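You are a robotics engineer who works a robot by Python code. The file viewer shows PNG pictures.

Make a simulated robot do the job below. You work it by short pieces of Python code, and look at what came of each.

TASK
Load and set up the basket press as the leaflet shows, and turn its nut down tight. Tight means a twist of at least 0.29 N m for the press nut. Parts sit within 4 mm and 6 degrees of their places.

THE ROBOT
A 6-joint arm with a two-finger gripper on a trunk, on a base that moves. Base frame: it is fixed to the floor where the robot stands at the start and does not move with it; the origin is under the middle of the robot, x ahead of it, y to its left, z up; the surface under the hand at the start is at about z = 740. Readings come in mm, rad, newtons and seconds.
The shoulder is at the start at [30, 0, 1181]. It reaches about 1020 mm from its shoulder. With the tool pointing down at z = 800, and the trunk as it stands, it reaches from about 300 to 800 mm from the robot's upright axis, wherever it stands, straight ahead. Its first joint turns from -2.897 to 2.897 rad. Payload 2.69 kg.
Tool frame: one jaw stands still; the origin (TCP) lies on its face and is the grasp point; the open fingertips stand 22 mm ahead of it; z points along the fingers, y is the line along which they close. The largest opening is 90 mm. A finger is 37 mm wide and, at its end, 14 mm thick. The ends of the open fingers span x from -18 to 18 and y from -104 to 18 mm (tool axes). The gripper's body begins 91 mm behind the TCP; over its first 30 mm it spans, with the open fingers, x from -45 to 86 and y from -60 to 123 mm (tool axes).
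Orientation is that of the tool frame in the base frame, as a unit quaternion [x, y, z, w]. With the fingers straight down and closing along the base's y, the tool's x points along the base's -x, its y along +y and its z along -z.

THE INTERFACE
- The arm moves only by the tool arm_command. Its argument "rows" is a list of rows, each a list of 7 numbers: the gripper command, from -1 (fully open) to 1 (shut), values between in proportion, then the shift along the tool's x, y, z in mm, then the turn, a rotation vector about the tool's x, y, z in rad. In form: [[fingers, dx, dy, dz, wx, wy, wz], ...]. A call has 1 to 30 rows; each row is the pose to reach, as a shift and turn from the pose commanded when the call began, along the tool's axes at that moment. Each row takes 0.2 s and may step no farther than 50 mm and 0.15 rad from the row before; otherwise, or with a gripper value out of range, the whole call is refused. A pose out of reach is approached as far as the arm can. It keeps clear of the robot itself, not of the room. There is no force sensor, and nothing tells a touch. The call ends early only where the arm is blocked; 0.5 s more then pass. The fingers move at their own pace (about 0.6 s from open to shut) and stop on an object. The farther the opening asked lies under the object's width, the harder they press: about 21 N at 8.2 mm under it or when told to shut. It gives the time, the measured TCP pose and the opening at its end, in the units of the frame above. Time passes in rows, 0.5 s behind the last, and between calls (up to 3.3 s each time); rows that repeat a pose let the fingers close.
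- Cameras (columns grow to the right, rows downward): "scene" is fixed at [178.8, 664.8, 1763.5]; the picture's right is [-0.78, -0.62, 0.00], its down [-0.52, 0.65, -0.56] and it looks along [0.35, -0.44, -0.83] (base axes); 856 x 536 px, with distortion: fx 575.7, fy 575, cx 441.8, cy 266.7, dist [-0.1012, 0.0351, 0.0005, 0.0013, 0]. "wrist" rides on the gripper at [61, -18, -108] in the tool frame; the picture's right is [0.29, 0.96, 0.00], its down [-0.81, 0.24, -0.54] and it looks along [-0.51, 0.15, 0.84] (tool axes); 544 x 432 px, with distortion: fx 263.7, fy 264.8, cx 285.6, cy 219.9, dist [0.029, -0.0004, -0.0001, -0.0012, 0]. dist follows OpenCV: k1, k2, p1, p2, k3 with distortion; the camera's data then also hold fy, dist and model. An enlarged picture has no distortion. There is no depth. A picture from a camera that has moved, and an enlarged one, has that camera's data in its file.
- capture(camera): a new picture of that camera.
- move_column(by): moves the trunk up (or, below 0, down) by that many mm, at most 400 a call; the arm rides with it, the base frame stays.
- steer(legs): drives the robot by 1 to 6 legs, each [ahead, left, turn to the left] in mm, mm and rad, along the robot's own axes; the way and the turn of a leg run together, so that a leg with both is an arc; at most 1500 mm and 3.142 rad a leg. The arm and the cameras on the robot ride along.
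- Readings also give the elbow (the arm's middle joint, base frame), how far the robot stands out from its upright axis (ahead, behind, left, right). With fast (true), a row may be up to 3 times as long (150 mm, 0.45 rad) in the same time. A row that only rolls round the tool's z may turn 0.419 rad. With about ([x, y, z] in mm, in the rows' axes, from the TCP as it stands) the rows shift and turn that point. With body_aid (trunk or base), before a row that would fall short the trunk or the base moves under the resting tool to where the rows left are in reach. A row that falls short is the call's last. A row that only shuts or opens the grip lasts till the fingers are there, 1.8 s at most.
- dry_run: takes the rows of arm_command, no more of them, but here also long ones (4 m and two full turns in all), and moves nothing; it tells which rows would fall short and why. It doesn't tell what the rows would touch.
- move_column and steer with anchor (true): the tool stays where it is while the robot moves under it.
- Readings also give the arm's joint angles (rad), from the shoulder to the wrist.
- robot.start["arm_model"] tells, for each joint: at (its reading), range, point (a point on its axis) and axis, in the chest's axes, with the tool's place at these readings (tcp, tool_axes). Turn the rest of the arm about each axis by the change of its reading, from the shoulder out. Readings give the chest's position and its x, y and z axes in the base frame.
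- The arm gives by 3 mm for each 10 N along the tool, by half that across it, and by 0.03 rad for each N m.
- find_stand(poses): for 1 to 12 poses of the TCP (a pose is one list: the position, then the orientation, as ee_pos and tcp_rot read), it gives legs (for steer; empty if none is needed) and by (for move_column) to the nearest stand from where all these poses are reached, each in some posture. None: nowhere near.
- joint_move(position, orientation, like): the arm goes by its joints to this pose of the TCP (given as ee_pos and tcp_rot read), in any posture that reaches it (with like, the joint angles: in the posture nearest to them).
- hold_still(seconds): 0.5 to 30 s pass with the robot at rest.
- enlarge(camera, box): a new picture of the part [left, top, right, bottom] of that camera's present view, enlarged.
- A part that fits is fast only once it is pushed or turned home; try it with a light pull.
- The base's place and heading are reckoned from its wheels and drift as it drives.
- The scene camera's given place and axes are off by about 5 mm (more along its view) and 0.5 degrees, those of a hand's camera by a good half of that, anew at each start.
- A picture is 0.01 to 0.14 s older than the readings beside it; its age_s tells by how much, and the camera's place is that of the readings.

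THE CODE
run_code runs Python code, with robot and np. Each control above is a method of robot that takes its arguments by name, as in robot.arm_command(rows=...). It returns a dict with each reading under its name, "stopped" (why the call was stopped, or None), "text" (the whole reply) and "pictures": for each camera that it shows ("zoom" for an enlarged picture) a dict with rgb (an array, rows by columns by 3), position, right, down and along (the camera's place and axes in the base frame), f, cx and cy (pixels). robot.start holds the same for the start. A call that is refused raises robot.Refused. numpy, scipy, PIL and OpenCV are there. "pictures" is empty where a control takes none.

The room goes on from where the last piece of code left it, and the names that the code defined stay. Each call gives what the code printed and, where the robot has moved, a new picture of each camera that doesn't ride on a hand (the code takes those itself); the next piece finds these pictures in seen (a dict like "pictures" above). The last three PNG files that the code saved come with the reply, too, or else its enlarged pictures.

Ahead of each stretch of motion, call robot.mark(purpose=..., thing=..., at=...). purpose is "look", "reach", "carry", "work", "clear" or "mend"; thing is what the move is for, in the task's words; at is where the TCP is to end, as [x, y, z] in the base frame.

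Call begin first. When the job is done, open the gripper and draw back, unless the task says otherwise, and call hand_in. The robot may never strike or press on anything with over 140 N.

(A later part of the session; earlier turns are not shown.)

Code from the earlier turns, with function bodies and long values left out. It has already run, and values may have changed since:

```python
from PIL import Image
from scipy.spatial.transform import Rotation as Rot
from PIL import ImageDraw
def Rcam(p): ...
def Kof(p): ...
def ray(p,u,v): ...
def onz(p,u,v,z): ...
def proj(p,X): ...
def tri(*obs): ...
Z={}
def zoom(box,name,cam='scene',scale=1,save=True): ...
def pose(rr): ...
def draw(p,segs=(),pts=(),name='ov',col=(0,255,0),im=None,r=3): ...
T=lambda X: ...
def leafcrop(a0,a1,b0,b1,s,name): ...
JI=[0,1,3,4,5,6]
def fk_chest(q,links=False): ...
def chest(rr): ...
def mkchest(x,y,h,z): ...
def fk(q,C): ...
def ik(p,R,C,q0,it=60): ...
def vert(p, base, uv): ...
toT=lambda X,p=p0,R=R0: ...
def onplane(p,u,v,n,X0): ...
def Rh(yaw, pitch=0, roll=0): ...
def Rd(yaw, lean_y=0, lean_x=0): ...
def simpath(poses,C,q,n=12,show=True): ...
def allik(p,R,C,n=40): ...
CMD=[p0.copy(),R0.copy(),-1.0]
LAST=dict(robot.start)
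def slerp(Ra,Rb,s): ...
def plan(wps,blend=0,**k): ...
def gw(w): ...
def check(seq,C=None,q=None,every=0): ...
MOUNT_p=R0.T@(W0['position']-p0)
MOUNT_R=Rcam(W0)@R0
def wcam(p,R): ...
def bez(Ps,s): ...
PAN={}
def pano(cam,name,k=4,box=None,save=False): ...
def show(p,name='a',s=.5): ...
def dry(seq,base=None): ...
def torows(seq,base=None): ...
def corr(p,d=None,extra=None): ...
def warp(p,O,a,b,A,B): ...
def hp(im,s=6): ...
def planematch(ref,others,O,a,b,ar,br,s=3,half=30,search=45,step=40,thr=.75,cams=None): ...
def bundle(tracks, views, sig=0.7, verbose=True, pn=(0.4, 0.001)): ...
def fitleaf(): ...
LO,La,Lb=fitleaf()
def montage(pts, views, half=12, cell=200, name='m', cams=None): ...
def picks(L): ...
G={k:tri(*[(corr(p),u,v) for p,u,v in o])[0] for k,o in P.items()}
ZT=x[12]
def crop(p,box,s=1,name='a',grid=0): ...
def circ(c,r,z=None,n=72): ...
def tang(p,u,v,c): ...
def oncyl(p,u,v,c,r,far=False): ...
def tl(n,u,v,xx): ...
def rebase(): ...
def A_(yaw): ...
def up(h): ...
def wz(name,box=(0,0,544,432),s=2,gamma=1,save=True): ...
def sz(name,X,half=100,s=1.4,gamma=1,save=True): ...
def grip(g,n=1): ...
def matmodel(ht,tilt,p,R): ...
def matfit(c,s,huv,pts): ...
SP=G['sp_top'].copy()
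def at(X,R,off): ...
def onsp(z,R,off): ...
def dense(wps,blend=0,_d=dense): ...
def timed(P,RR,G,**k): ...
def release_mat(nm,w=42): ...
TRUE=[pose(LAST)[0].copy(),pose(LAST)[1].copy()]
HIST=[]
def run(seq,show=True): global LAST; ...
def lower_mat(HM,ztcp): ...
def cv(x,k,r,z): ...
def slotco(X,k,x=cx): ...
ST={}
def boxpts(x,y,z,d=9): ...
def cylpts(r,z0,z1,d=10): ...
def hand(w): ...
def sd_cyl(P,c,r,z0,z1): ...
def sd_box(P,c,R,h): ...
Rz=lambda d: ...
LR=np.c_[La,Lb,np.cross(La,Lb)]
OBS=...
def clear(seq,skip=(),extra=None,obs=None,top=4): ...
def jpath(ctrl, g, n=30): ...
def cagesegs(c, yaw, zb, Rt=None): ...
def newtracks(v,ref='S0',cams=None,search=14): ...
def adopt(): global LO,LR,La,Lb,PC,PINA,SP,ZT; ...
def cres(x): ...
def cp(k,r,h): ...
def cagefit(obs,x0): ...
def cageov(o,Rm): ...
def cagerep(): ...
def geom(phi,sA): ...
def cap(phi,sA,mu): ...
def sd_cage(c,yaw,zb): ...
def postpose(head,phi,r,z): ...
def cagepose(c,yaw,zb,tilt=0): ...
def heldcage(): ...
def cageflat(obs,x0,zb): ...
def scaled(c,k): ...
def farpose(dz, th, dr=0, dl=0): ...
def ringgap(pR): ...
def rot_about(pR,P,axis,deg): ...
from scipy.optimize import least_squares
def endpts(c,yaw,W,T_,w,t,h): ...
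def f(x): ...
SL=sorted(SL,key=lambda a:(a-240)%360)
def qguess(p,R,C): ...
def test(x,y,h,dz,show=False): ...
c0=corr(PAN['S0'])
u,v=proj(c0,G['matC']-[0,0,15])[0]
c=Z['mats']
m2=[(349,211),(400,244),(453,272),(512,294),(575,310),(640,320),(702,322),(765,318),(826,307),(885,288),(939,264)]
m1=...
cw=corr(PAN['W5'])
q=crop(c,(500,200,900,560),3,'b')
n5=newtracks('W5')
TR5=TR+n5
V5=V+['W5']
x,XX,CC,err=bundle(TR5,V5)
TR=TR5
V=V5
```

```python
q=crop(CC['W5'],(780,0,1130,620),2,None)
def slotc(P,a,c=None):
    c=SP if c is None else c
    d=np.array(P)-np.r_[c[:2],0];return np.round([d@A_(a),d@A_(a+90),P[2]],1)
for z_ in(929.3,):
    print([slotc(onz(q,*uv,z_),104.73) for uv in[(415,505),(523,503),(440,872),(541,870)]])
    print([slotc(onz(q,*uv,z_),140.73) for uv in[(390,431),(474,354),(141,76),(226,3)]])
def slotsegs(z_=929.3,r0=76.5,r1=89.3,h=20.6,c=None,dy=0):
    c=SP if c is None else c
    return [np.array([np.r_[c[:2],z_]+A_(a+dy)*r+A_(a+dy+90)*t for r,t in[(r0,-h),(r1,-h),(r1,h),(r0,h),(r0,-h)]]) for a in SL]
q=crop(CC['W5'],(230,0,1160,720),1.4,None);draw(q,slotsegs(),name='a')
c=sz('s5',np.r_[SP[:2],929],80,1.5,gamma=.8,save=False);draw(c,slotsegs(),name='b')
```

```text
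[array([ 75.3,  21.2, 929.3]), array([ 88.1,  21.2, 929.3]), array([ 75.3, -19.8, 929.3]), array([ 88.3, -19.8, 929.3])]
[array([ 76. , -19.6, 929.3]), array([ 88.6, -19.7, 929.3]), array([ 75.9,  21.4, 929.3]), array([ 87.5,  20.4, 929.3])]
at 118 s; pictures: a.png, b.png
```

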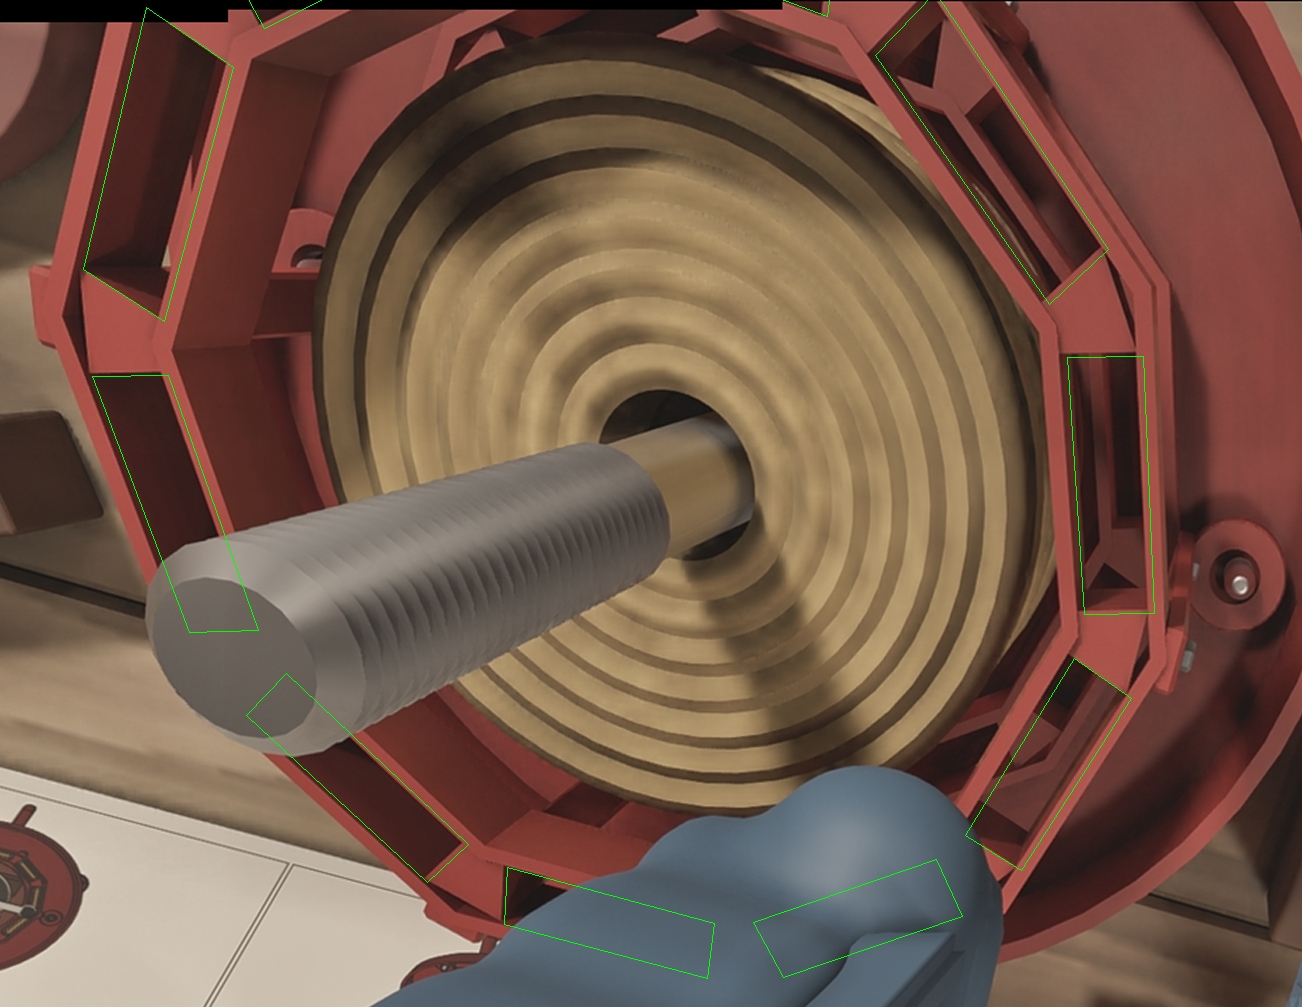

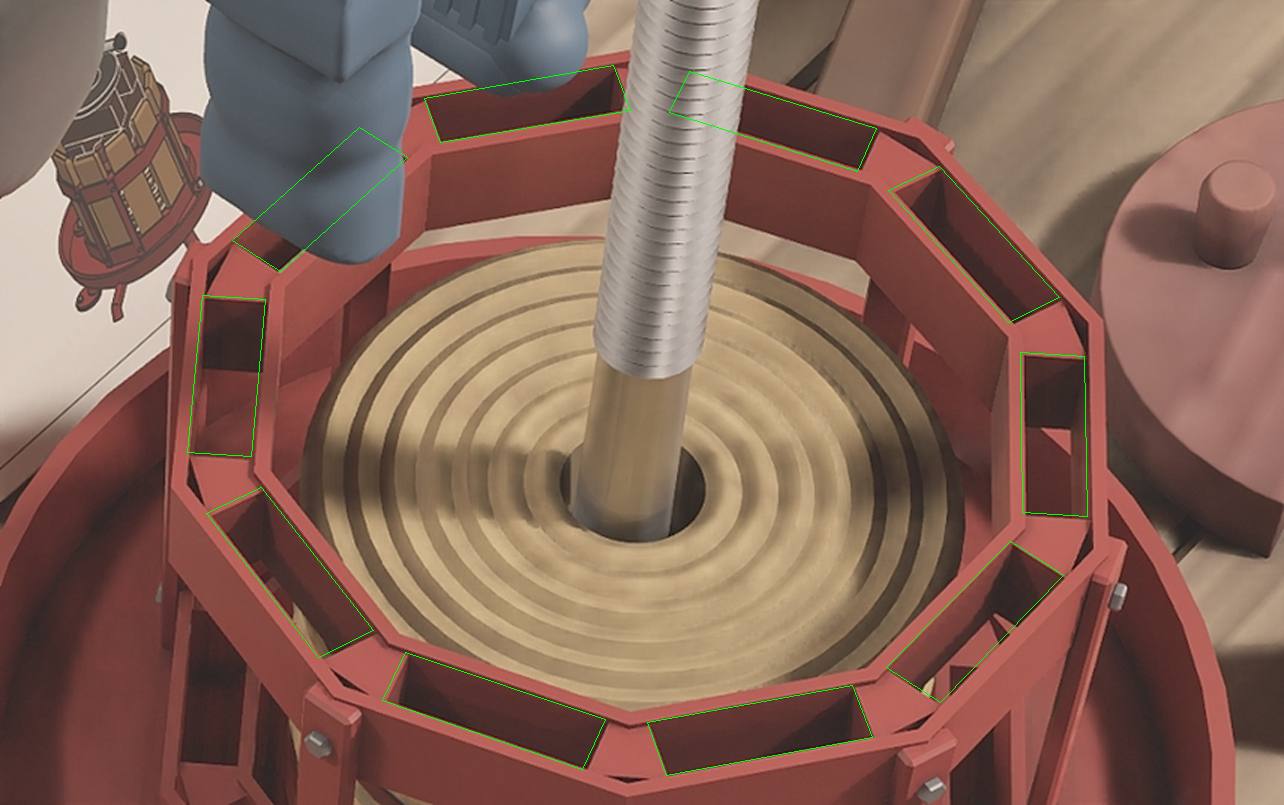

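```python
prev=None
for pT,RT,rr in HIST:
    q=np.array(rr['joint angles']);C=chest(rr)
    p,R=pose(rr)
    qa,_=ik(p,R,C,q);qb,_=ik(pT,RT,C,q)
    print(rr['time'],'dq',((qa-qb)[JI]*1000).round(1),'move',((q-prev)[JI]).round(2) if prev is not None else '', 'dp',(p-pT).round(1),'g',rr['grip_width'])
    prev=q
```

```text
47.3 dq [-5.2  2.3 -1.2  4.5  1.9  3.8] move  dp [-2.1  1.1 -0.7] g 42.7
48.1 dq [-5.7  2.6 -3.6  7.3 -1.4 -2.1] move [ 0.    0.   -0.    0.   -0.   -0.01] dp [-1.9  1.4 -1.2] g 33.9
51.5 dq [-2.3 -3.4  2.7  1.  -5.8  3.7] move [ 0.21 -0.73  0.69  0.47  0.07 -0.03] dp [-0.9  0.3 -0.4] g 33.9
53.9 dq [-8.5 -3.7  2.6  2.5 -5.2  1.3] move [ 0.01  0.41 -0.15 -0.03 -0.08  0.25] dp [-1.5  2.9  0.3] g 33.9
54.8 dq [ -5.4 -12.2   9.4  -3.  -14.6  -4.9] move [ 0.   -0.    0.   -0.01 -0.   -0.  ] dp [-1.5  1.9  1. ] g 42.8
56.7 dq [-4.8 -4.3  9.7 -3.8 -8.4  2.2] move [-0.18 -0.12  0.07  0.17 -0.12 -0.05] dp [-2.4 -0.2 -0.4] g 41.7
63.4 dq [-0.9  4.1 -1.8 -4.   0.3  2.7] move [ 1.54  0.05 -1.18  1.55 -0.41 -0.39] dp [-0.3  0.  -2.2] g 35.7
64.8 dq [-0.3  7.1 -7.1 -1.1  8.1  4.4] move [-0.01  0.14 -0.07  0.   -0.06  0.  ] dp [-0.8  0.5 -2.8] g 35.7
65.3 dq [ 0.2  5.6 -2.2  0.2  2.1 -2.6] move [ 0.    0.   -0.    0.    0.   -0.01] dp [-1.1  0.6 -3.3] g 19.0
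66.9 dq [-0.6  1.5  3.5  2.1  4.3 -0.1] move [ 0.   -0.12  0.03  0.    0.09  0.  ] dp [-2.   2.2 -2.2] g 25.0
68.5 dq [-0.5 -8.8 17.  -2.8 -8.1  1.2] move [-0.    0.1  -0.01 -0.   -0.1   0.  ] dp [-2.5  1.4  0.8] g 18.6
69.3 dq [-1.4  5.5 -6.2 -0.2 10.7  0.5] move [ 0.    0.01 -0.02  0.    0.02 -0.  ] dp [-0.7  1.6 -1.9] g 34.0
70.9 dq [-0.7  3.9 -0.1 -6.5  3.1  5.8] move [ 0.02 -0.08  0.31  0.16 -0.5  -0.17] dp [-1.7  1.1 -3. ] g 34.0
72.3 dq [-1.1  3.7 -1.6 -7.4  4.7  7.1] move [ 0.  0. -0.  0.  0.  0.] dp [-1.2  1.1 -2.5] g 18.3
73.9 dq [-0.2  0.7 -0.9 -9.4 11.5 11. ] move [ 0.   -0.09  0.03 -0.02  0.06  0.03] dp [-2.3  1.  -1. ] g 23.0
75.2 dq [ -5.6  -4.6  18.2 -10.8 -23.1  11.9] move [-0.    0.08 -0.01  0.02 -0.09 -0.02] dp [-0.9  3.2 -1.4] g 18.2
76.0 dq [-0.5  3.4 -0.2  4.7  2.9 -6.9] move [ 0.01  0.01 -0.02  0.02  0.03 -0.02] dp [-0.9  1.6 -2.5] g 60.5
77.9 dq [ -2.1   7.7  -6.7 -13.9   7.9  13. ] move [ 0.09  0.03 -0.    0.37  0.02 -0.74] dp [-0.4  2.  -3.9] g 60.5
79.1 dq [ -7.8   2.5 -16.1 -85.   26.7  88.2] move [-0.01 -0.   -0.01 -0.07  0.02  0.07] dp [-0.8  2.1  0. ] g 40.6
81.2 dq [  1.5   7.3  -4.  -13.7   6.1  12.6] move [ 0.01 -0.09  0.05  0.01  0.02 -0.01] dp [-2.6 -0.  -4.4] g 27.5
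86.7 dq [ 0.2 -5.3  3.5  5.2  2.2 -4.1] move [-0.54 -0.89  0.5  -0.61  0.51  1.89] dp [-1.9  1.2  0.9] g 0.0
90.3 dq [-1.7  1.2  1.7  1.5  0.1  0.3] move [ 0.45  1.03 -0.96  0.12  0.04 -1.37] dp [ 0.   1.8 -1.4] g 50.3
92.2 dq [-0.5  1.4  3.9 -0.9 -2.   1. ] move [-0.    0.18 -0.09  0.   -0.08  0.  ] dp [-1.4  1.1 -2.3] g 50.3
93.8 dq [-3.   6.4 -6.  -5.2  5.8  9. ] move [-0.   -0.    0.01 -0.01 -0.    0.01] dp [-0.3  1.6 -2.7] g 5.2
96.3 dq [-3.6  9.8 -6.   0.7  5.4  0.4] move [ 0.   -0.1   0.06  0.01  0.04 -0.01] dp [ 0.   3.3 -5.1] g 5.2
101.6 dq [  3.    3.4  -0.3  11.8   1.6 -12.8] move [-0.35 -0.99  0.94  0.01  0.05  1.17] dp [-0.1  1.  -1.5] g 5.2
106.0 dq [-5.6 -3.2  4.7  8.4 -9.6 -5.2] move [-0.55  0.32  0.06 -0.01 -0.38  1.31] dp [-0.8  3.9  0.4] g 5.2
108.5 dq [-8.1  2.4 -7.9 -8.   5.8 13.5] move [ 0.05  0.12  0.02  0.12 -0.15 -0.15] dp [1.3 3.7 0.4] g 5.2
109.5 dq [ 10.9   7.6   1.4  58.7  -9.3 -64. ] move [ 0.02  0.01  0.01  0.06 -0.01 -0.07] dp [ 0.4  0.6 -3.6] g 15.4
110.1 dq [ 15.4   4.    8.7  89.5 -19.1 -98.4] move [ 0.01 -0.01  0.01  0.   -0.01 -0.01] dp [-0.1  1.3 -3.1] g 16.2
111.4 dq [  8.8   8.9  -0.8  44.4  -6.9 -52.7] move [-0.01  0.   -0.01 -0.04  0.01  0.04] dp [ 0.4  0.4 -3.9] g 22.9
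111.9 dq [  6.9   8.4   5.6  50.8 -11.3 -52.8] move [ 0.    0.   -0.01 -0.    0.01  0.  ] dp [-2.2  1.3 -5. ] g 22.0
112.7 dq [  1.8   3.4   3.6  38.1 -10.1 -34.1] move [-0.01 -0.    0.   -0.01  0.    0.02] dp [-0.7  2.9 -2.2] g 37.1
113.4 dq [-9.1  1.6 -4.5 10.4  3.2  2.1] move [-0.01 -0.   -0.01 -0.02  0.01  0.03] dp [-0.1  5.9  0.2] g 46.7
114.2 dq [-2.9  6.3 -7.3 15.8  3.3 -8.9] move [-0.01  0.   -0.   -0.    0.    0.01] dp [ 0.9  3.6 -1.5] g 46.7
116.2 dq [-2.4  0.5  1.8  0.2 -0.2  1.2] move [-0.05  0.01 -0.03 -0.12  0.04  0.16] dp [-1.4  0.8 -0.7] g 46.7
118.1 dq [-0.8 -7.3  6.2  4.9  1.9 -8. ] move [-0.01 -0.31 -0.09  0.01  0.39 -0.01] dp [-2.9  0.4  1.6] g 26.5
at 118 s; pictures: none, as the robot has not moved
```

```python
ODO=[np.eye(3),np.zeros(3)]   # true = ODO[0]@reading+ODO[1]
def pose(rr): return ODO[0]@np.array(rr['ee_pos'],float)+ODO[1],ODO[0]@Rot.from_quat(rr['tcp_rot']).as_matrix()
def chest(rr): return ODO[0]@np.array(rr['chest position'],float)+ODO[1],ODO[0]@np.array(rr['chest axes'],float).T
def odocam(z):
    z=dict(z);z['position']=ODO[0]@np.array(z['position'],float)+ODO[1]
    for k in('right','down','along'):z[k]=ODO[0]@np.array(z[k],float)
    return z
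def wz(name,box=(0,0,544,432),s=2,gamma=1,save=True):
    z=odocam(zoom(box,name,'wrist',s,save=False));z['cam']='wrist';z['tcp']=pose(LAST);z['grip']=LAST['grip_width'];PAN[name]=z
    if gamma!=1:z['rgb']=(255*(z['rgb']/255.)**gamma).astype('u1')
    if save:Image.fromarray(z['rgb']).save(name+'.png')
    return corr(z)
def wpano(name,k=4,box=None):
    p=pano('wrist',name,k,box);PAN[name]=odocam(p);return PAN[name]
before=dict(LAST)
robot.mark(purpose='reach',thing='stave',at=[576,398,1112])
LAST=robot.steer(legs=[[72,238,0]])
print(LAST['text'])
```

```text
time: 120.2
ee_pos: [579.2, 398.6, 1110.6]
tcp_rot: [0.028, 1.0, 0.002, -0.001]
grip_width: 26.5
joint angles: [-0.323, 0.351, 0.0, 1.878, 0.005, 0.911, 0.372]
elbow: [271.9, 295.3, 1548.0]
trunk travel left (down, up): [-250.0, 290.0]
robot x, y, heading: [72.0, 240.3, -0.0]
stands out: [568.0, 270.0, 287.0, 270.0]
chest position: [76.9, 242.8, 1181.7]
chest axes: [[1.0, -0.0023, -0.0027], [0.0023, 1.0, -0.001], [0.0027, 0.001, 1.0]]
at 120 s; pictures: scene
```

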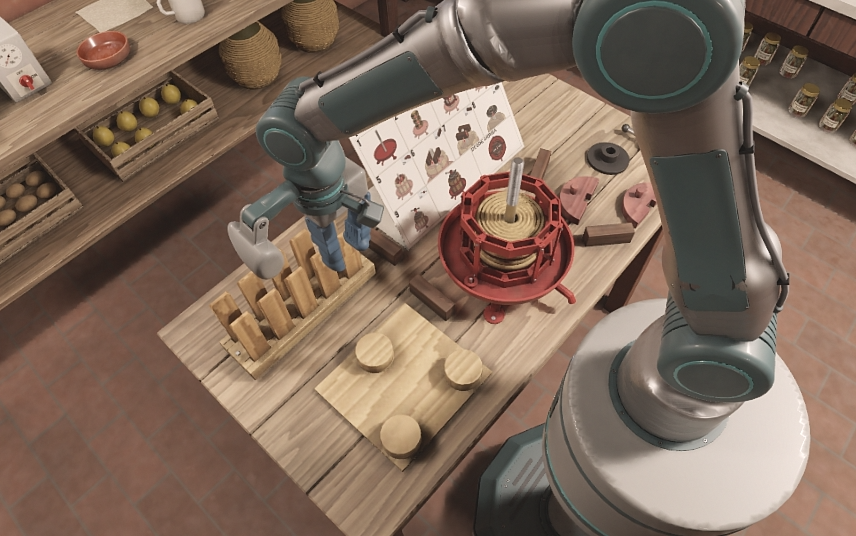

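```python
p=wpano('W6',4);show(p,'a',.55)
n6=newtracks('W6',search=40);print(len(n6))
def locate(name,tr,full=False):
    c0=CC['S0'];X=np.array([onz(c0,*o['S0'],ZT) if k=='T' else onplane(c0,*o['S0'],LR[:,2],LO) for _,o,k in tr]);uv=np.array([o[name] for _,o,k in tr]);c=corr(PAN[name])
    def cam(x):
        Q=Rot.from_rotvec([x[3],x[4],x[2]]).as_matrix();q=dict(c);q['position']=c['position']+[x[0],x[1],x[5]]
        for k in('right','down','along'):q[k]=Q@c[k]
        return q
    def f(x):return np.r_[(proj(cam(x),X)-uv).ravel(),x[3:5]/.001*(1 if full else 1e3),x[5]/.4*(1 if full else 1e3)]
    o=least_squares(f,np.zeros(6),loss='soft_l1',x_scale=[1,1,.002,.002,.002,1]);e=np.linalg.norm(o.fun[:-3].reshape(-1,2),axis=1)
    print('shift',o.x[[0,1,5]],'rot mrad',o.x[[3,4,2]]*1000,'med',np.median(e).round(2),'n',len(e));return o.x,cam(o.x)
x6,c6=locate('W6',n6);x6f,c6f=locate('W6',n6,True)
```

```text
262
shift [-0.41 -0.35 -0.  ] rot mrad [ 0.   -0.    4.56] med 3.23 n 262
shift [ -0.91 -10.62  -0.21] rot mrad [17.2  -2.13  9.6 ] med 4.73 n 262
at 120 s; pictures: a.png
```

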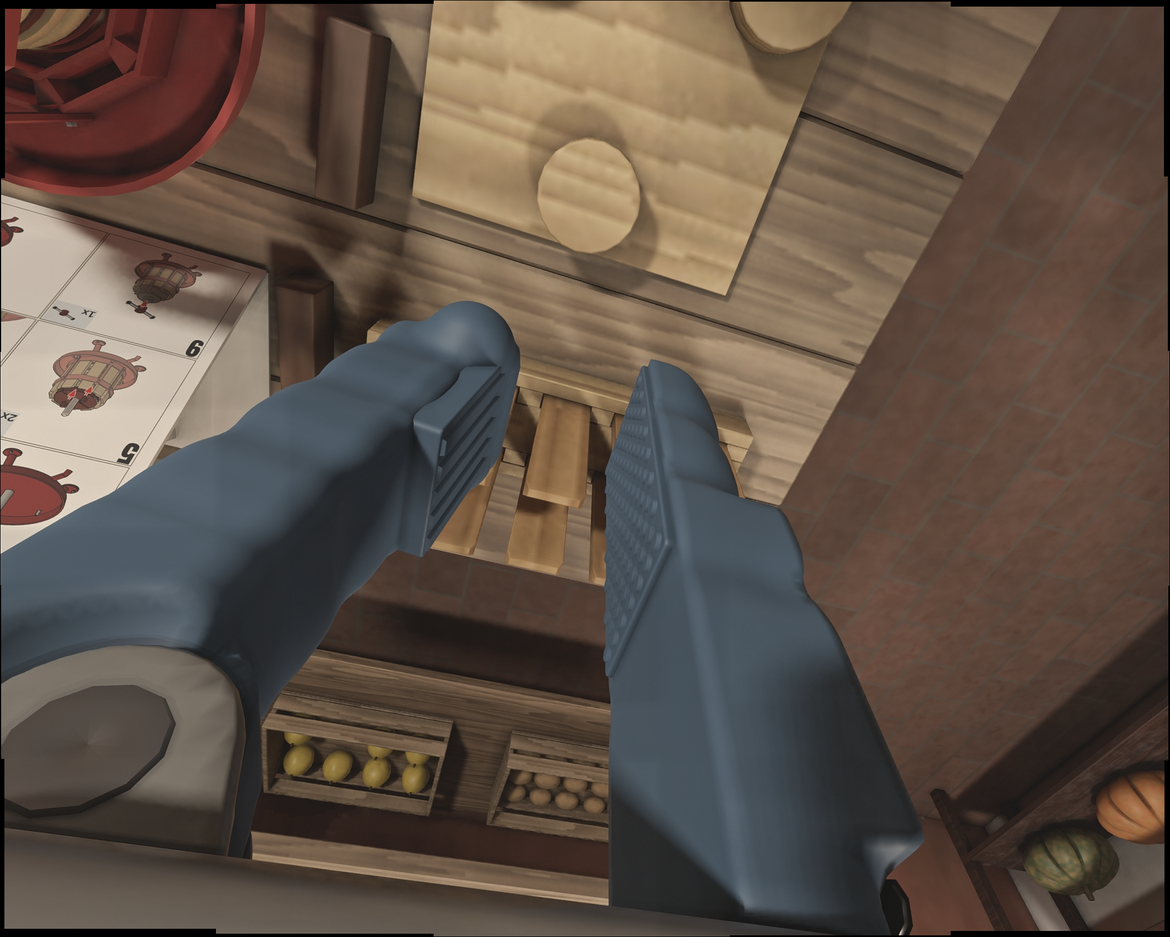

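```python
c0=CC['S0'];c=corr(PAN['W6'])
out=[]
for X,o,k in n6:
    P,res=tri((c0,*o['S0']),(c,*o['W6']));out.append(np.r_[P,res[0],k=='T'])
out=np.array(out)
im=Image.fromarray(c['rgb']);d=ImageDraw.Draw(im)
for (X,o,k),r_ in zip(n6,out):
    u,v=o['W6'];d.ellipse([u-3,v-3,u+3,v+3],outline=(0,255,0));d.text((u+4,v-4),'%.0f/%.1f'%(r_[2],r_[3]),fill=(255,255,0))
im.crop((0,0,1900,1000)).save('a.png')
```

```text
at 120 s; pictures: a.png
```

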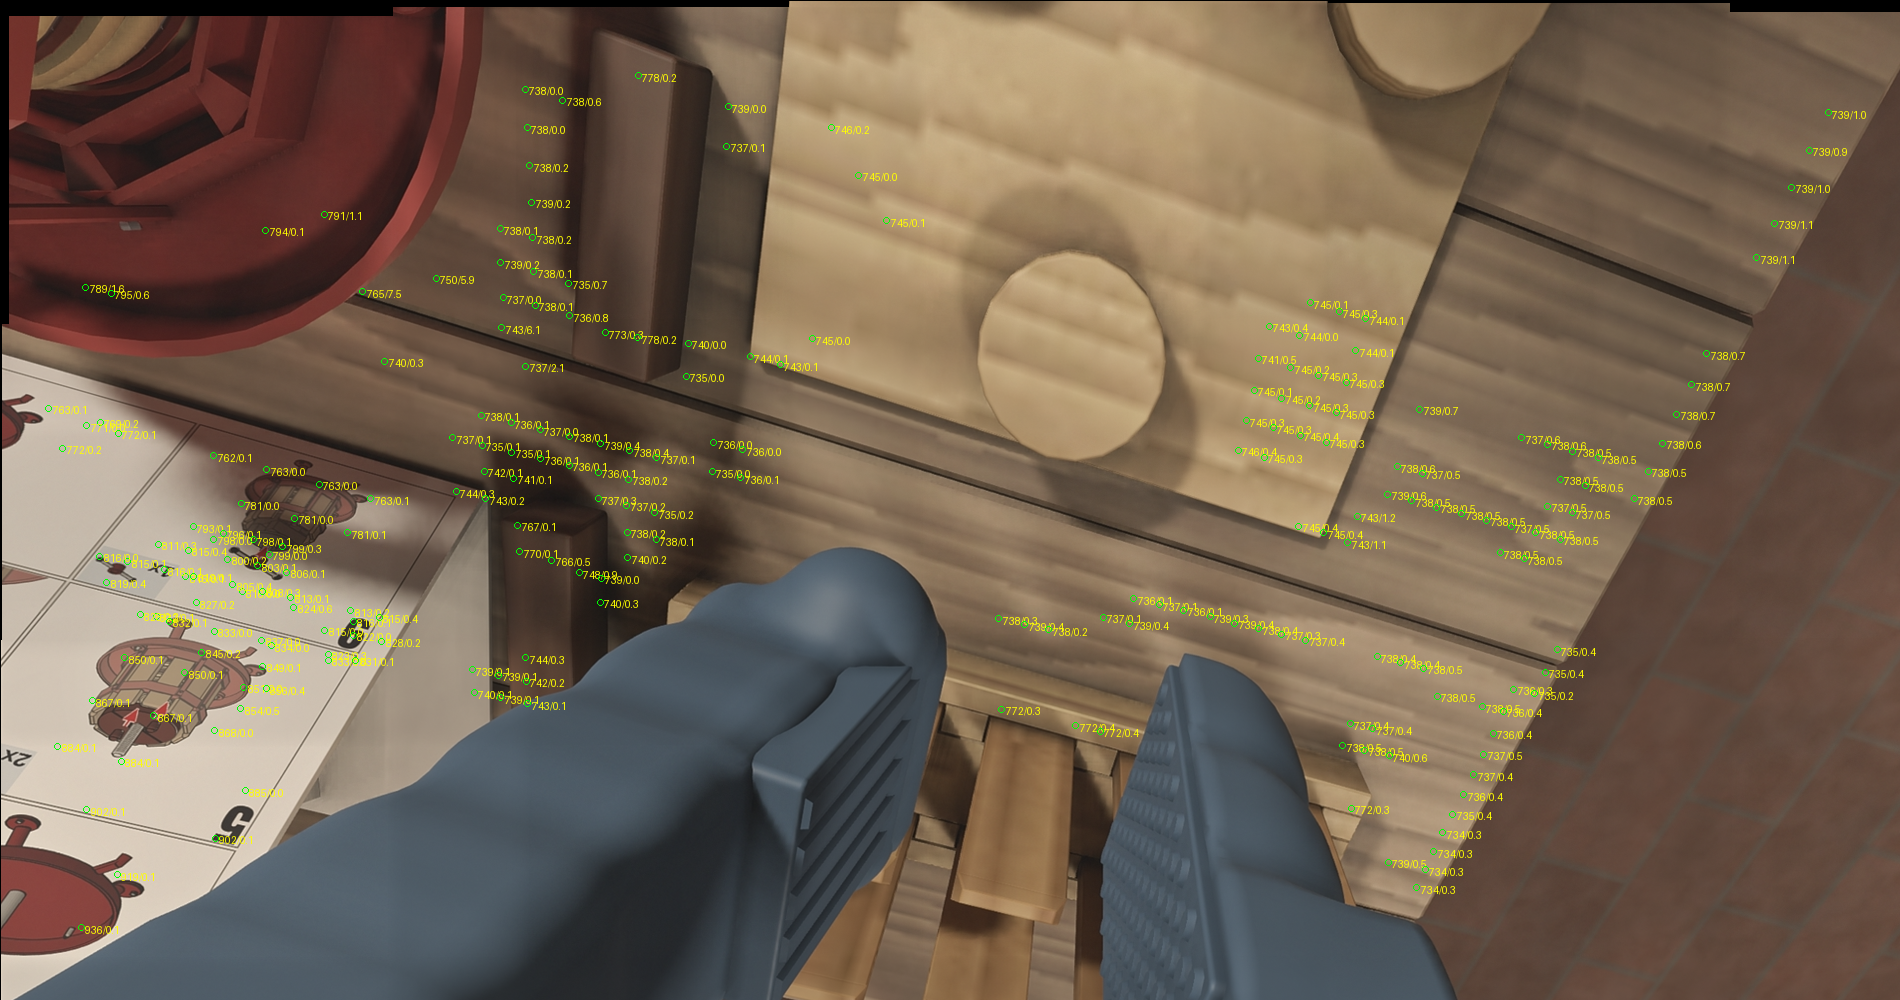

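```python
good=[t for t,r_ in zip(n6,out) if (t[2]=='L' and r_[3]<.5) or (t[2]=='T' and 736.5<r_[2]<740.5 and r_[3]<1.3)]
x6,c6=locate('W6',good);x6f,c6f=locate('W6',good,True)
# reading check through the arm model: chest+joints against the pose reading
for rr in (before,LAST):
    p,R=fk(np.array(rr['joint angles']),chest(rr));p1,R1=pose(rr);print(p-p1,Rot.from_matrix(R@R1.T).as_rotvec()*1000)
```

```text
shift [-0.84 -0.24  0.  ] rot mrad [-0.   -0.    2.81] med 0.83 n 122
shift [-1.28 -0.37  0.34] rot mrad [ 0.45 -0.75  3.  ] med 0.54 n 122
[-1.65 -0.45 -0.76] [-0.38 -0.04 -0.23]
[-3.61  1.59  3.15] [-0.64 -1.94  1.48]
at 120 s; pictures: none, as the robot has not moved
```

```python
for k,p in PAN.items():
    if p.get('cam')=='wrist' and 'tcp' in p:
        t,R=p['tcp'];print(k,R.T@(p['position']-t),(Rot.from_matrix(Rcam(p)@R@MOUNT_R.T).as_rotvec()*1000).round(1))
print(before['text'])
```

```text
W0 [  63.12  -18.5  -107.87] [-0.  0.  0.]
W1 [  61.17  -16.58 -107.69] [ 0.2  4.6 -1.3]
W2 [  59.34  -17.43 -109.12] [ 0.1 -0.1  1.3]
W3 [  61.73  -18.26 -107.63] [-0.7  0.8  0.8]
a [  61.7   -18.81 -106.37] [-1.3 -1.   0. ]
c [  61.06  -17.43 -108.29] [-1.9  1.3 -2.2]
W4 [  60.86  -18.94 -108.28] [-0.6 -0.6  2.1]
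W5 [  61.7   -18.81 -106.37] [-1.3 -1.   0. ]
W6 [  62.98  -18.32 -107.64] [-2.1 -0.5  0.4]
time: 118.1
ee_pos: [504.1, 159.5, 1112.3]
tcp_rot: [0.026, 1.0, 0.002, 0.0]
grip_width: 26.5
joint angles: [-0.323, 0.353, 0.0, 1.878, 0.005, 0.909, 0.372]
elbow: [198.0, 55.5, 1550.7]
joints allow a turn about the tool's z of: [2.618, -3.316]
trunk travel left (down, up): [-250.0, 290.0]
robot x, y, heading: [-0.6, 2.1, -0.002]
stands out: [568.0, 270.0, 286.0, 270.0]
chest position: [3.8, 0.4, 1180.4]
chest axes: [[1.0, 0.0, -0.0026], [0.0, 1.0, -0.0008], [0.0026, 0.0008, 1.0]]
at 120 s; pictures: none, as the robot has not moved
```

```python
MS=[]
for k in('W0','W1','W2','W3','c','W4','W5','W6'):
    p=PAN[k];t,R=p['tcp'];U,_,Vt=np.linalg.svd(Rcam(p));MS.append((R.T@(p['position']-t),U@Vt@R))
def remount():
    global MOUNT_p,MOUNT_R
    MOUNT_p=np.mean([m[0] for m in MS]+[np.array([61,-18,-108.])]*4,0);MOUNT_R=Rot.from_matrix([m[1] for m in MS]).mean().as_matrix()
remount();print(MOUNT_p)
# drift
Q=Rot.from_rotvec([0,0,2.8e-3]).as_matrix();cp_=PAN['W6']['position'];ODO[0]=Q;ODO[1]=cp_+np.array([-1.0,-0.3,0])-Q@cp_
print('drift at base',ODO[0]@[72,240,0]+ODO[1]-[72,240,0],'at press',ODO[0]@SP+ODO[1]-SP)
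PAN['W6']=odocam(PAN['W6'])
rpose=pose
def cpose(rr):
    w=rr.get('pictures',{}).get('wrist') or robot.capture(camera='wrist')['pictures']['wrist']
    w=odocam(w);U,_,Vt=np.linalg.svd(Rcam(w));R=(U@Vt).T@MOUNT_R
    return w['position']-R@MOUNT_p,R,w
p,R,w=cpose(LAST);print(p,rpose(LAST)[0],w['right'],w.keys(),w.get('age_s'))
print(robot.capture(camera='wrist')['pictures']['wrist']['position'],robot.capture(camera='wrist')['pictures']['wrist']['position'])
```

```text
[  61.33  -18.02 -107.91]
drift at base [-0.6  -1.54  0.  ] at press [-0.07 -0.35  0.  ]
[ 576.33  398.37 1110.26] [ 578.16  398.48 1110.6 ] [-0.24  0.97  0.01] dict_keys(['position', 'right', 'down', 'along', 'f', 'cx', 'cy', 'fy', 'dist', 'model', 'age_s', 'rgb']) 0.014
[ 515.5  383.4 1218.3] [ 515.5  383.4 1218.3]
at 120 s; pictures: none, as the robot has not moved
```

```python
from scipy.ndimage import map_coordinates, gaussian_filter
def pose(rr):
    if '_cp' not in rr:
        if rr is LAST:rr['_cp']=cpose(rr)[:2]
        else:return rpose(rr)
    return rr['_cp'][0].copy(),rr['_cp'][1].copy()
def gradimg(c,s=1.2):
    im=np.log(c['rgb'].astype('f4')+12);return [np.stack([gaussian_filter(im[...,k],s,order=o) for k in range(3)],-1) for o in((0,1),(1,0))]
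def edgescore(c,Gd,edges,n=14):
    tot=0
    for a,b in edges:
        P=proj(c,np.array(a)+np.linspace(.12,.88,n)[:,None]*(np.array(b)-np.array(a)));d=P[-1]-P[0];L=np.linalg.norm(d);nn=np.array([-d[1],d[0]])/L
        g=np.stack([map_coordinates(Gd[0][...,k],P[:,::-1].T,order=1)*nn[0]+map_coordinates(Gd[1][...,k],P[:,::-1].T,order=1)*nn[1] for k in range(3)],-1)
        tot+=np.sqrt(np.linalg.norm(g,axis=1)+1e-3).mean()*L**.5
    return tot
from scipy.optimize import minimize
c0=CC['S0'];u,v=proj(c0,(760,395,880))[0];cs=crop(c0,(u-600,v-550,u+600,v+550),1,None);Gd=gradimg(cs)
def stedges(c,yaw=-3.1):
    P=endpts(c,yaw,40,11.9,34,5.9,5);return [(P[0],P[1]),(P[2],P[3]),(P[1],P[2]),(P[3],P[0]),(P[4],P[4]-up(25)),(P[6],P[6]-up(25)),(P[5],P[6]),(P[0],P[4])]
ST2={}
for k,X in ST.items():
    best=max(((edgescore(cs,Gd,stedges(np.array([X[0]+a,X[1]+b,910]))),a,b) for a in np.arange(-2,2.6,.5) for b in np.arange(-1.5,3.1,.5)))
    o=minimize(lambda x:-edgescore(cs,Gd,stedges(np.r_[x,910])),[X[0]+best[1],X[1]+best[2]],method='Nelder-Mead',options=dict(initial_simplex=np.array([[0,0],[.3,0],[0,.3]])+[X[0]+best[1],X[1]+best[2]],xatol=.03))
    ST2[k]=np.r_[o.x,910];print(k,ST2[k],ST2[k]-X)
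segs=[np.array(e) for X in ST2.values() for e in stedges(X)]
draw(cs,segs,name='a')
cw=wz('b',(215,190,305,275),2,save=False);Z['w6s']=cw;draw(cw,[endpts(X,-3.1,40,11.9,34,5.9,5)[i] for X in ST2.values() for i in([0,1,2,3,0],[4,5,6,7,4])],name='b')
```

```text
F1 [720.05 273.73 910.  ] [ 1.27  0.67 -1.11]
F2 [723.98 335.67 910.  ] [0.44 1.17 0.11]
F3 [727.53 397.56 910.  ] [0.75 1.49 0.36]
F4 [731.08 459.4  910.  ] [0.25 1.34 0.66]
F5 [734.68 521.36 910.  ] [ 1.09  1.73 -0.57]
B1 [780.3  270.23 910.  ] [ 1.45  0.53 -0.52]
B2 [783.53 332.33 910.  ] [0.36 1.27 0.49]
B3 [787.31 394.08 910.  ] [0.62 1.43 0.41]
B4 [790.65 456.02 910.  ] [0.56 1.93 0.64]
B5 [794.46 517.85 910.  ] [ 0.85  2.11 -0.05]
at 120 s; pictures: a.png, b.png
```

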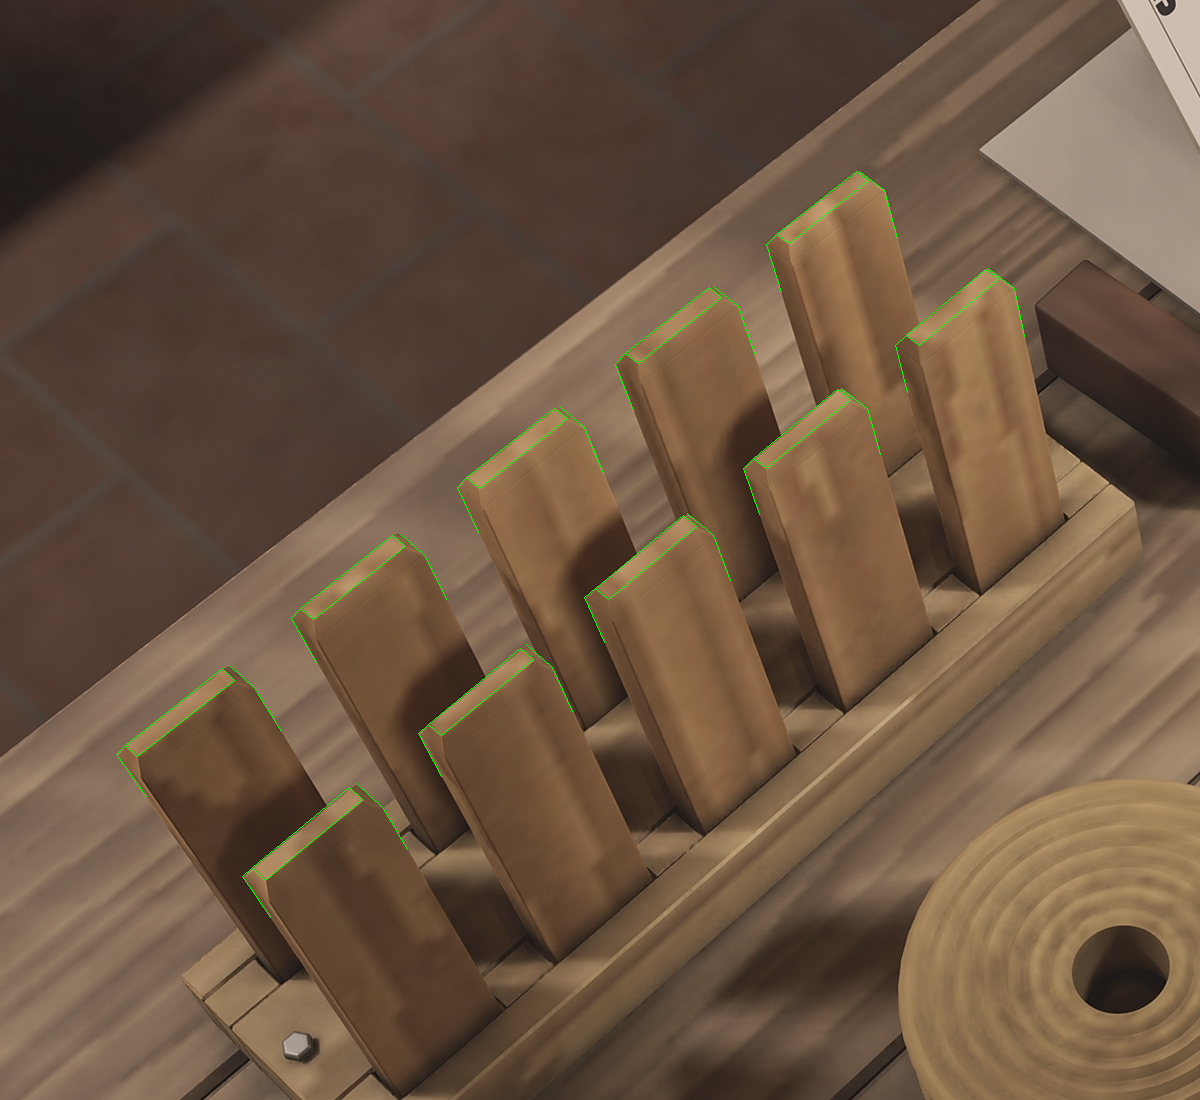

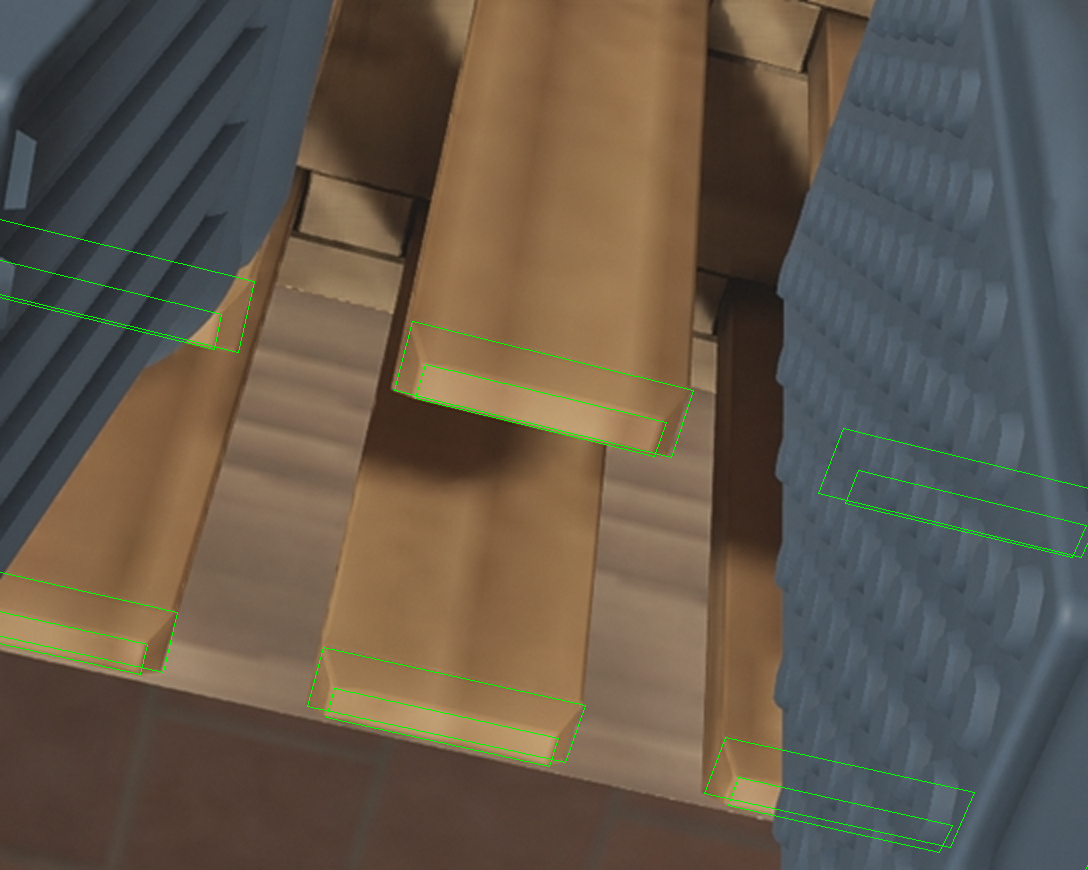

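```python
RY=-3.35;SLEN=168.;GD=5.   # rack yaw, stave length, stave top behind the TCP
INRACK=dict(ST2);INCAGE={}
def sd_staves(P):
    d=np.full(len(P),1e9)
    for k,X in INRACK.items():d=np.minimum(d,sd_box(P,X-up(84),Rz(RY),np.array([6,20,84])))
    return d
def sd_placed(P):
    d=np.full(len(P),1e9)
    for a in INCAGE:d=np.minimum(d,sd_box(P,np.r_[SP[:2],801.5+SLEN/2]+A_(a)*82.6,Rz(a),np.array([6,20,SLEN/2])))
    return d
OBS['rack']=lambda P:sd_box(P,np.array([757.4,395.8,757]),Rz(RY),np.array([48,164,17]))
OBS['staves']=sd_staves;OBS['placed']=sd_placed
def heldstave():return boxpts((-20,20),(-12,0),(-GD,SLEN-GD),6)
def smooth(s):s=np.clip(s,0,1);return s*s*(3-2*s)
def heading(R):return np.degrees(np.arctan2(R[1,1],R[0,1]))
def q7of(p,hd):
    C=chest(LAST);return (90+np.degrees(np.arctan2(p[1]-C[0][1],p[0]-C[0][0]))-hd+180)%360-180
def turn(p0,h0,p1,h1):
    C=chest(LAST);az=lambda p:np.degrees(np.arctan2(p[1]-C[0][1],p[0]-C[0][0]))
    return (az(p1)-az(p0))-(q7of(p1,h1)-q7of(p0,h0))
def curve(ctrl,h0,h1,g,s0=0,s1=1,n=50,R0=None,R1=None):
    ctrl=[np.array(c,float) for c in ctrl];dh=turn(ctrl[0],h0,ctrl[-1],h1);P=np.array([bez(ctrl,s) for s in np.linspace(0,1,n+1)])
    S=np.r_[0,np.cumsum(np.linalg.norm(np.diff(P,axis=0),axis=1))];S/=S[-1];out=[]
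    E0=np.eye(3) if R0 is None else Rd(h0).T@R0;E1=np.eye(3) if R1 is None else Rd(h1).T@R1
    for p,s in zip(P[1:],S[1:]):
        f=np.clip((s-s0)/(s1-s0),0,1);f=.5*f+.5*smooth(f);out.append((p,Rd(h0+dh*f)@slerp(E0,E1,f),g))
    return out
def graspof(k,hd,gap=.8):return ST2[k]+A_(hd)*(6+gap)-up(GD)
rebase();TRUE[0],TRUE[1]=CMD[0].copy(),CMD[1].copy()
OP=gw(26)
g1=graspof('F1',RY);pre=g1+up(36)+A_(RY)*2.5
seq=plan(curve([CMD[0],CMD[0]*.4+pre*.6+up(50),pre+up(50),pre],heading(CMD[1]),RY,OP,0,.9,R0=CMD[1]))
check(seq);clear(seq)
robot.mark(purpose='reach',thing='stave',at=list(g1))
rr=run(seq)
def stov(name,X,yaw=RY,box=None,s=2):
    c=corr({**cpose(LAST)[2],'cam':'wrist'});u,v=proj(c,X)[0]
    cw=wz(name,box or (u-60,v-48,u+60,v+48),s,save=False);draw(cw,[endpts(X,yaw,40,11.9,34,5.9,5)[i] for i in([0,1,2,3,0],[4,5,6,7,4])],name=name);return cw
cw=stov('a',ST2['F1']);wz('b')
```

```text
n 15 ik err 0.0000 max dq [0.03 0.05 0.04 0.   0.02 0.12] qmin [-0.3   0.37  1.49  0.    0.79  0.38] qmax [-0.05  0.86  1.87  0.01  0.9   1.68] end [-0.05  0.86  1.49  0.    0.79  1.68]
clearance [(('fix', 'staves'), 9.6, 14), (('jaw', 'staves'), 12.4, 14), (('lamp', 'leaflet'), 86.0, 14), (('palm', 'staves'), 97.2, 14)]
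t 124.2 n 15 pos [729.76 274.46 940.44] err [ 0.42  1.27 -0.56] [-2. -2. -2.] cum [ 0.42  1.27 -0.56] [-2. -2. -2.] grip 26.5 q [-0.06  0.85  1.5  -0.    0.78  1.69]
at 124 s; pictures: scene, a.png, b.png
```

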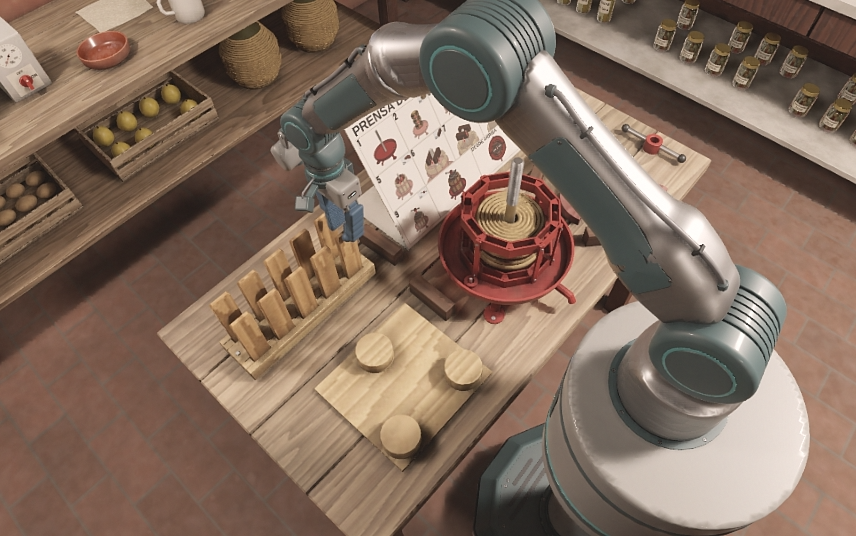

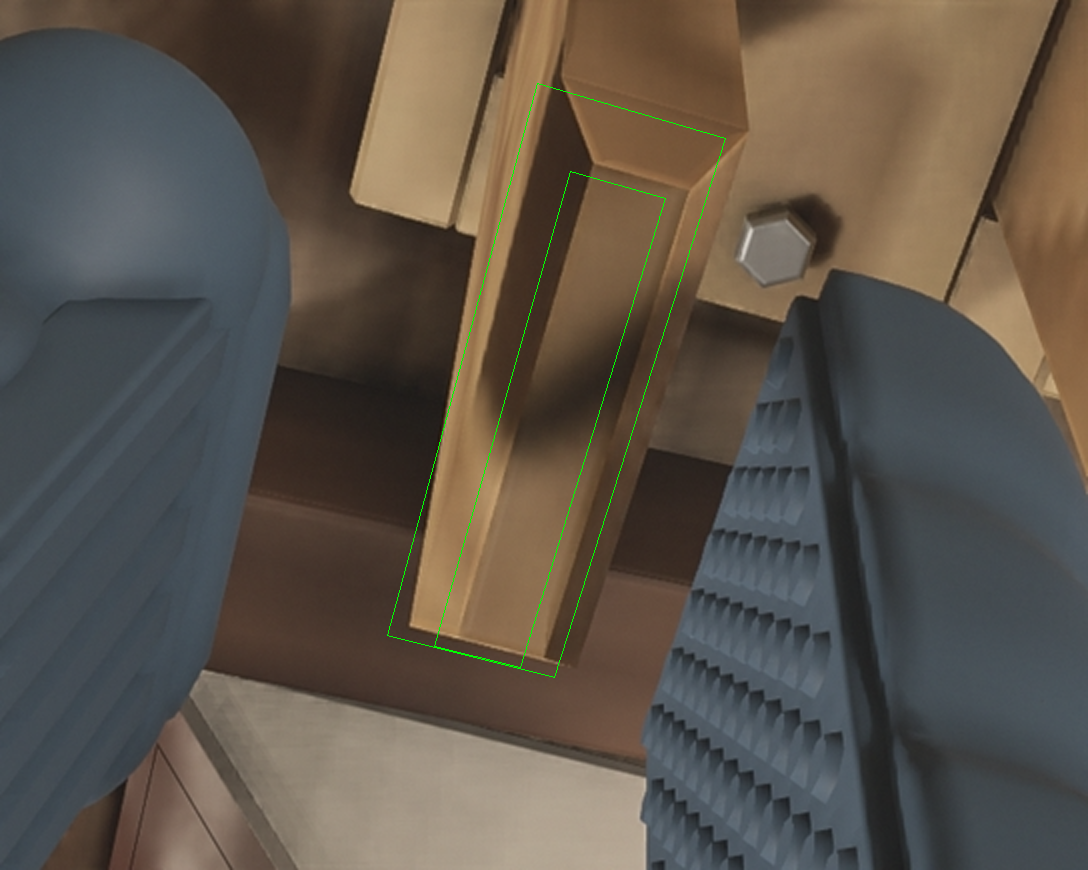

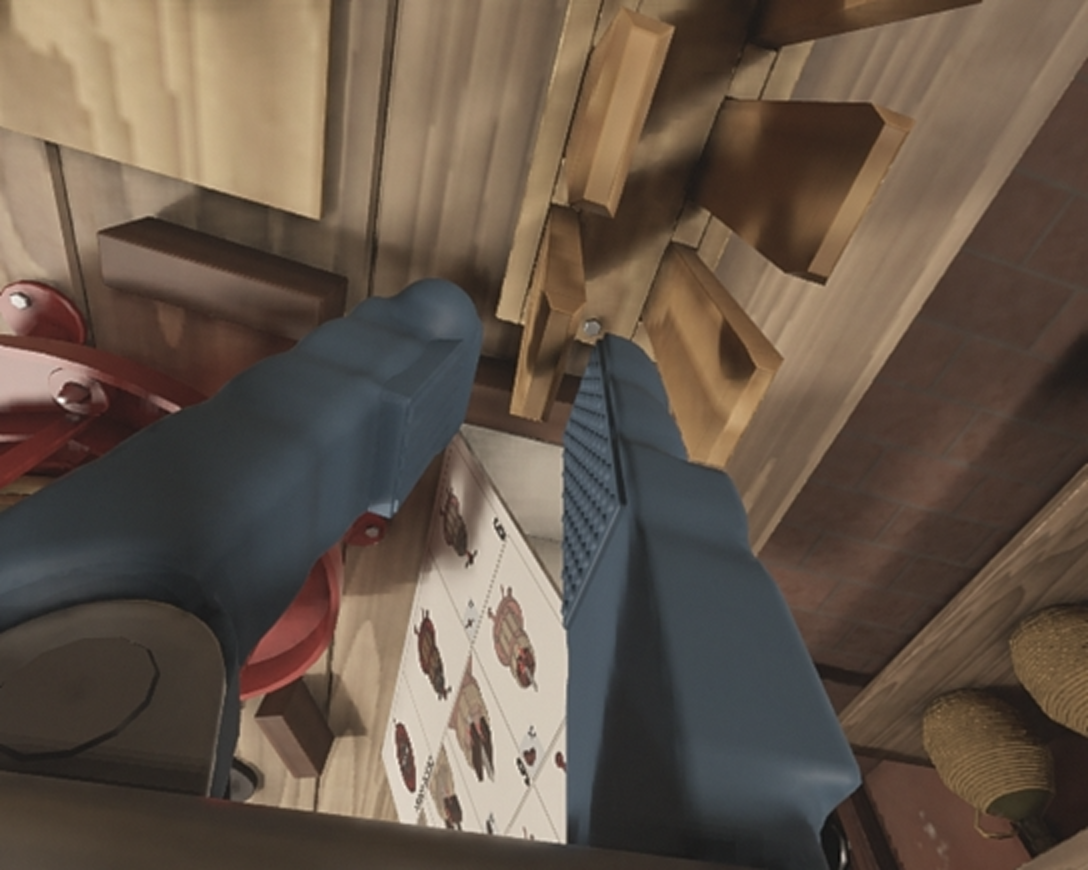

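```python
# endpts order: (t,w),(t,-w),(-t,-w),(-t,w), then shoulders
uv={0:(690,188),3:(593,162),2:(459,636),1:(543,657),4:(748,130),7:(562,75),6:(411,627)}
def f(x):
    P=endpts(x[:3],x[3],40,11.9,34,5.9,5);return np.concatenate([proj(cw,P[i])[0]-u for i,u in uv.items()])
o=least_squares(f,np.r_[ST2['F1'],RY]);print(o.x,o.x[:3]-ST2['F1'],np.abs(o.fun).max())
c0=CC['S0'];print(tri((c0,*proj(c0,ST2['F1'])[0]),(cw,*proj(cw,o.x[:3])[0])))
cw2=stov('a',ST2['B2'],box=(370,35,480,150));cw3=stov('b',ST2['F2'],box=(240,0,370,115))
```

```text
[721.43 274.29 909.01  -3.15] [ 1.38  0.56 -0.99] 1.2951393109207174
(array([721.54, 273.08, 907.49]), array([0.46, 0.46]))
at 124 s; pictures: a.png, b.png
```

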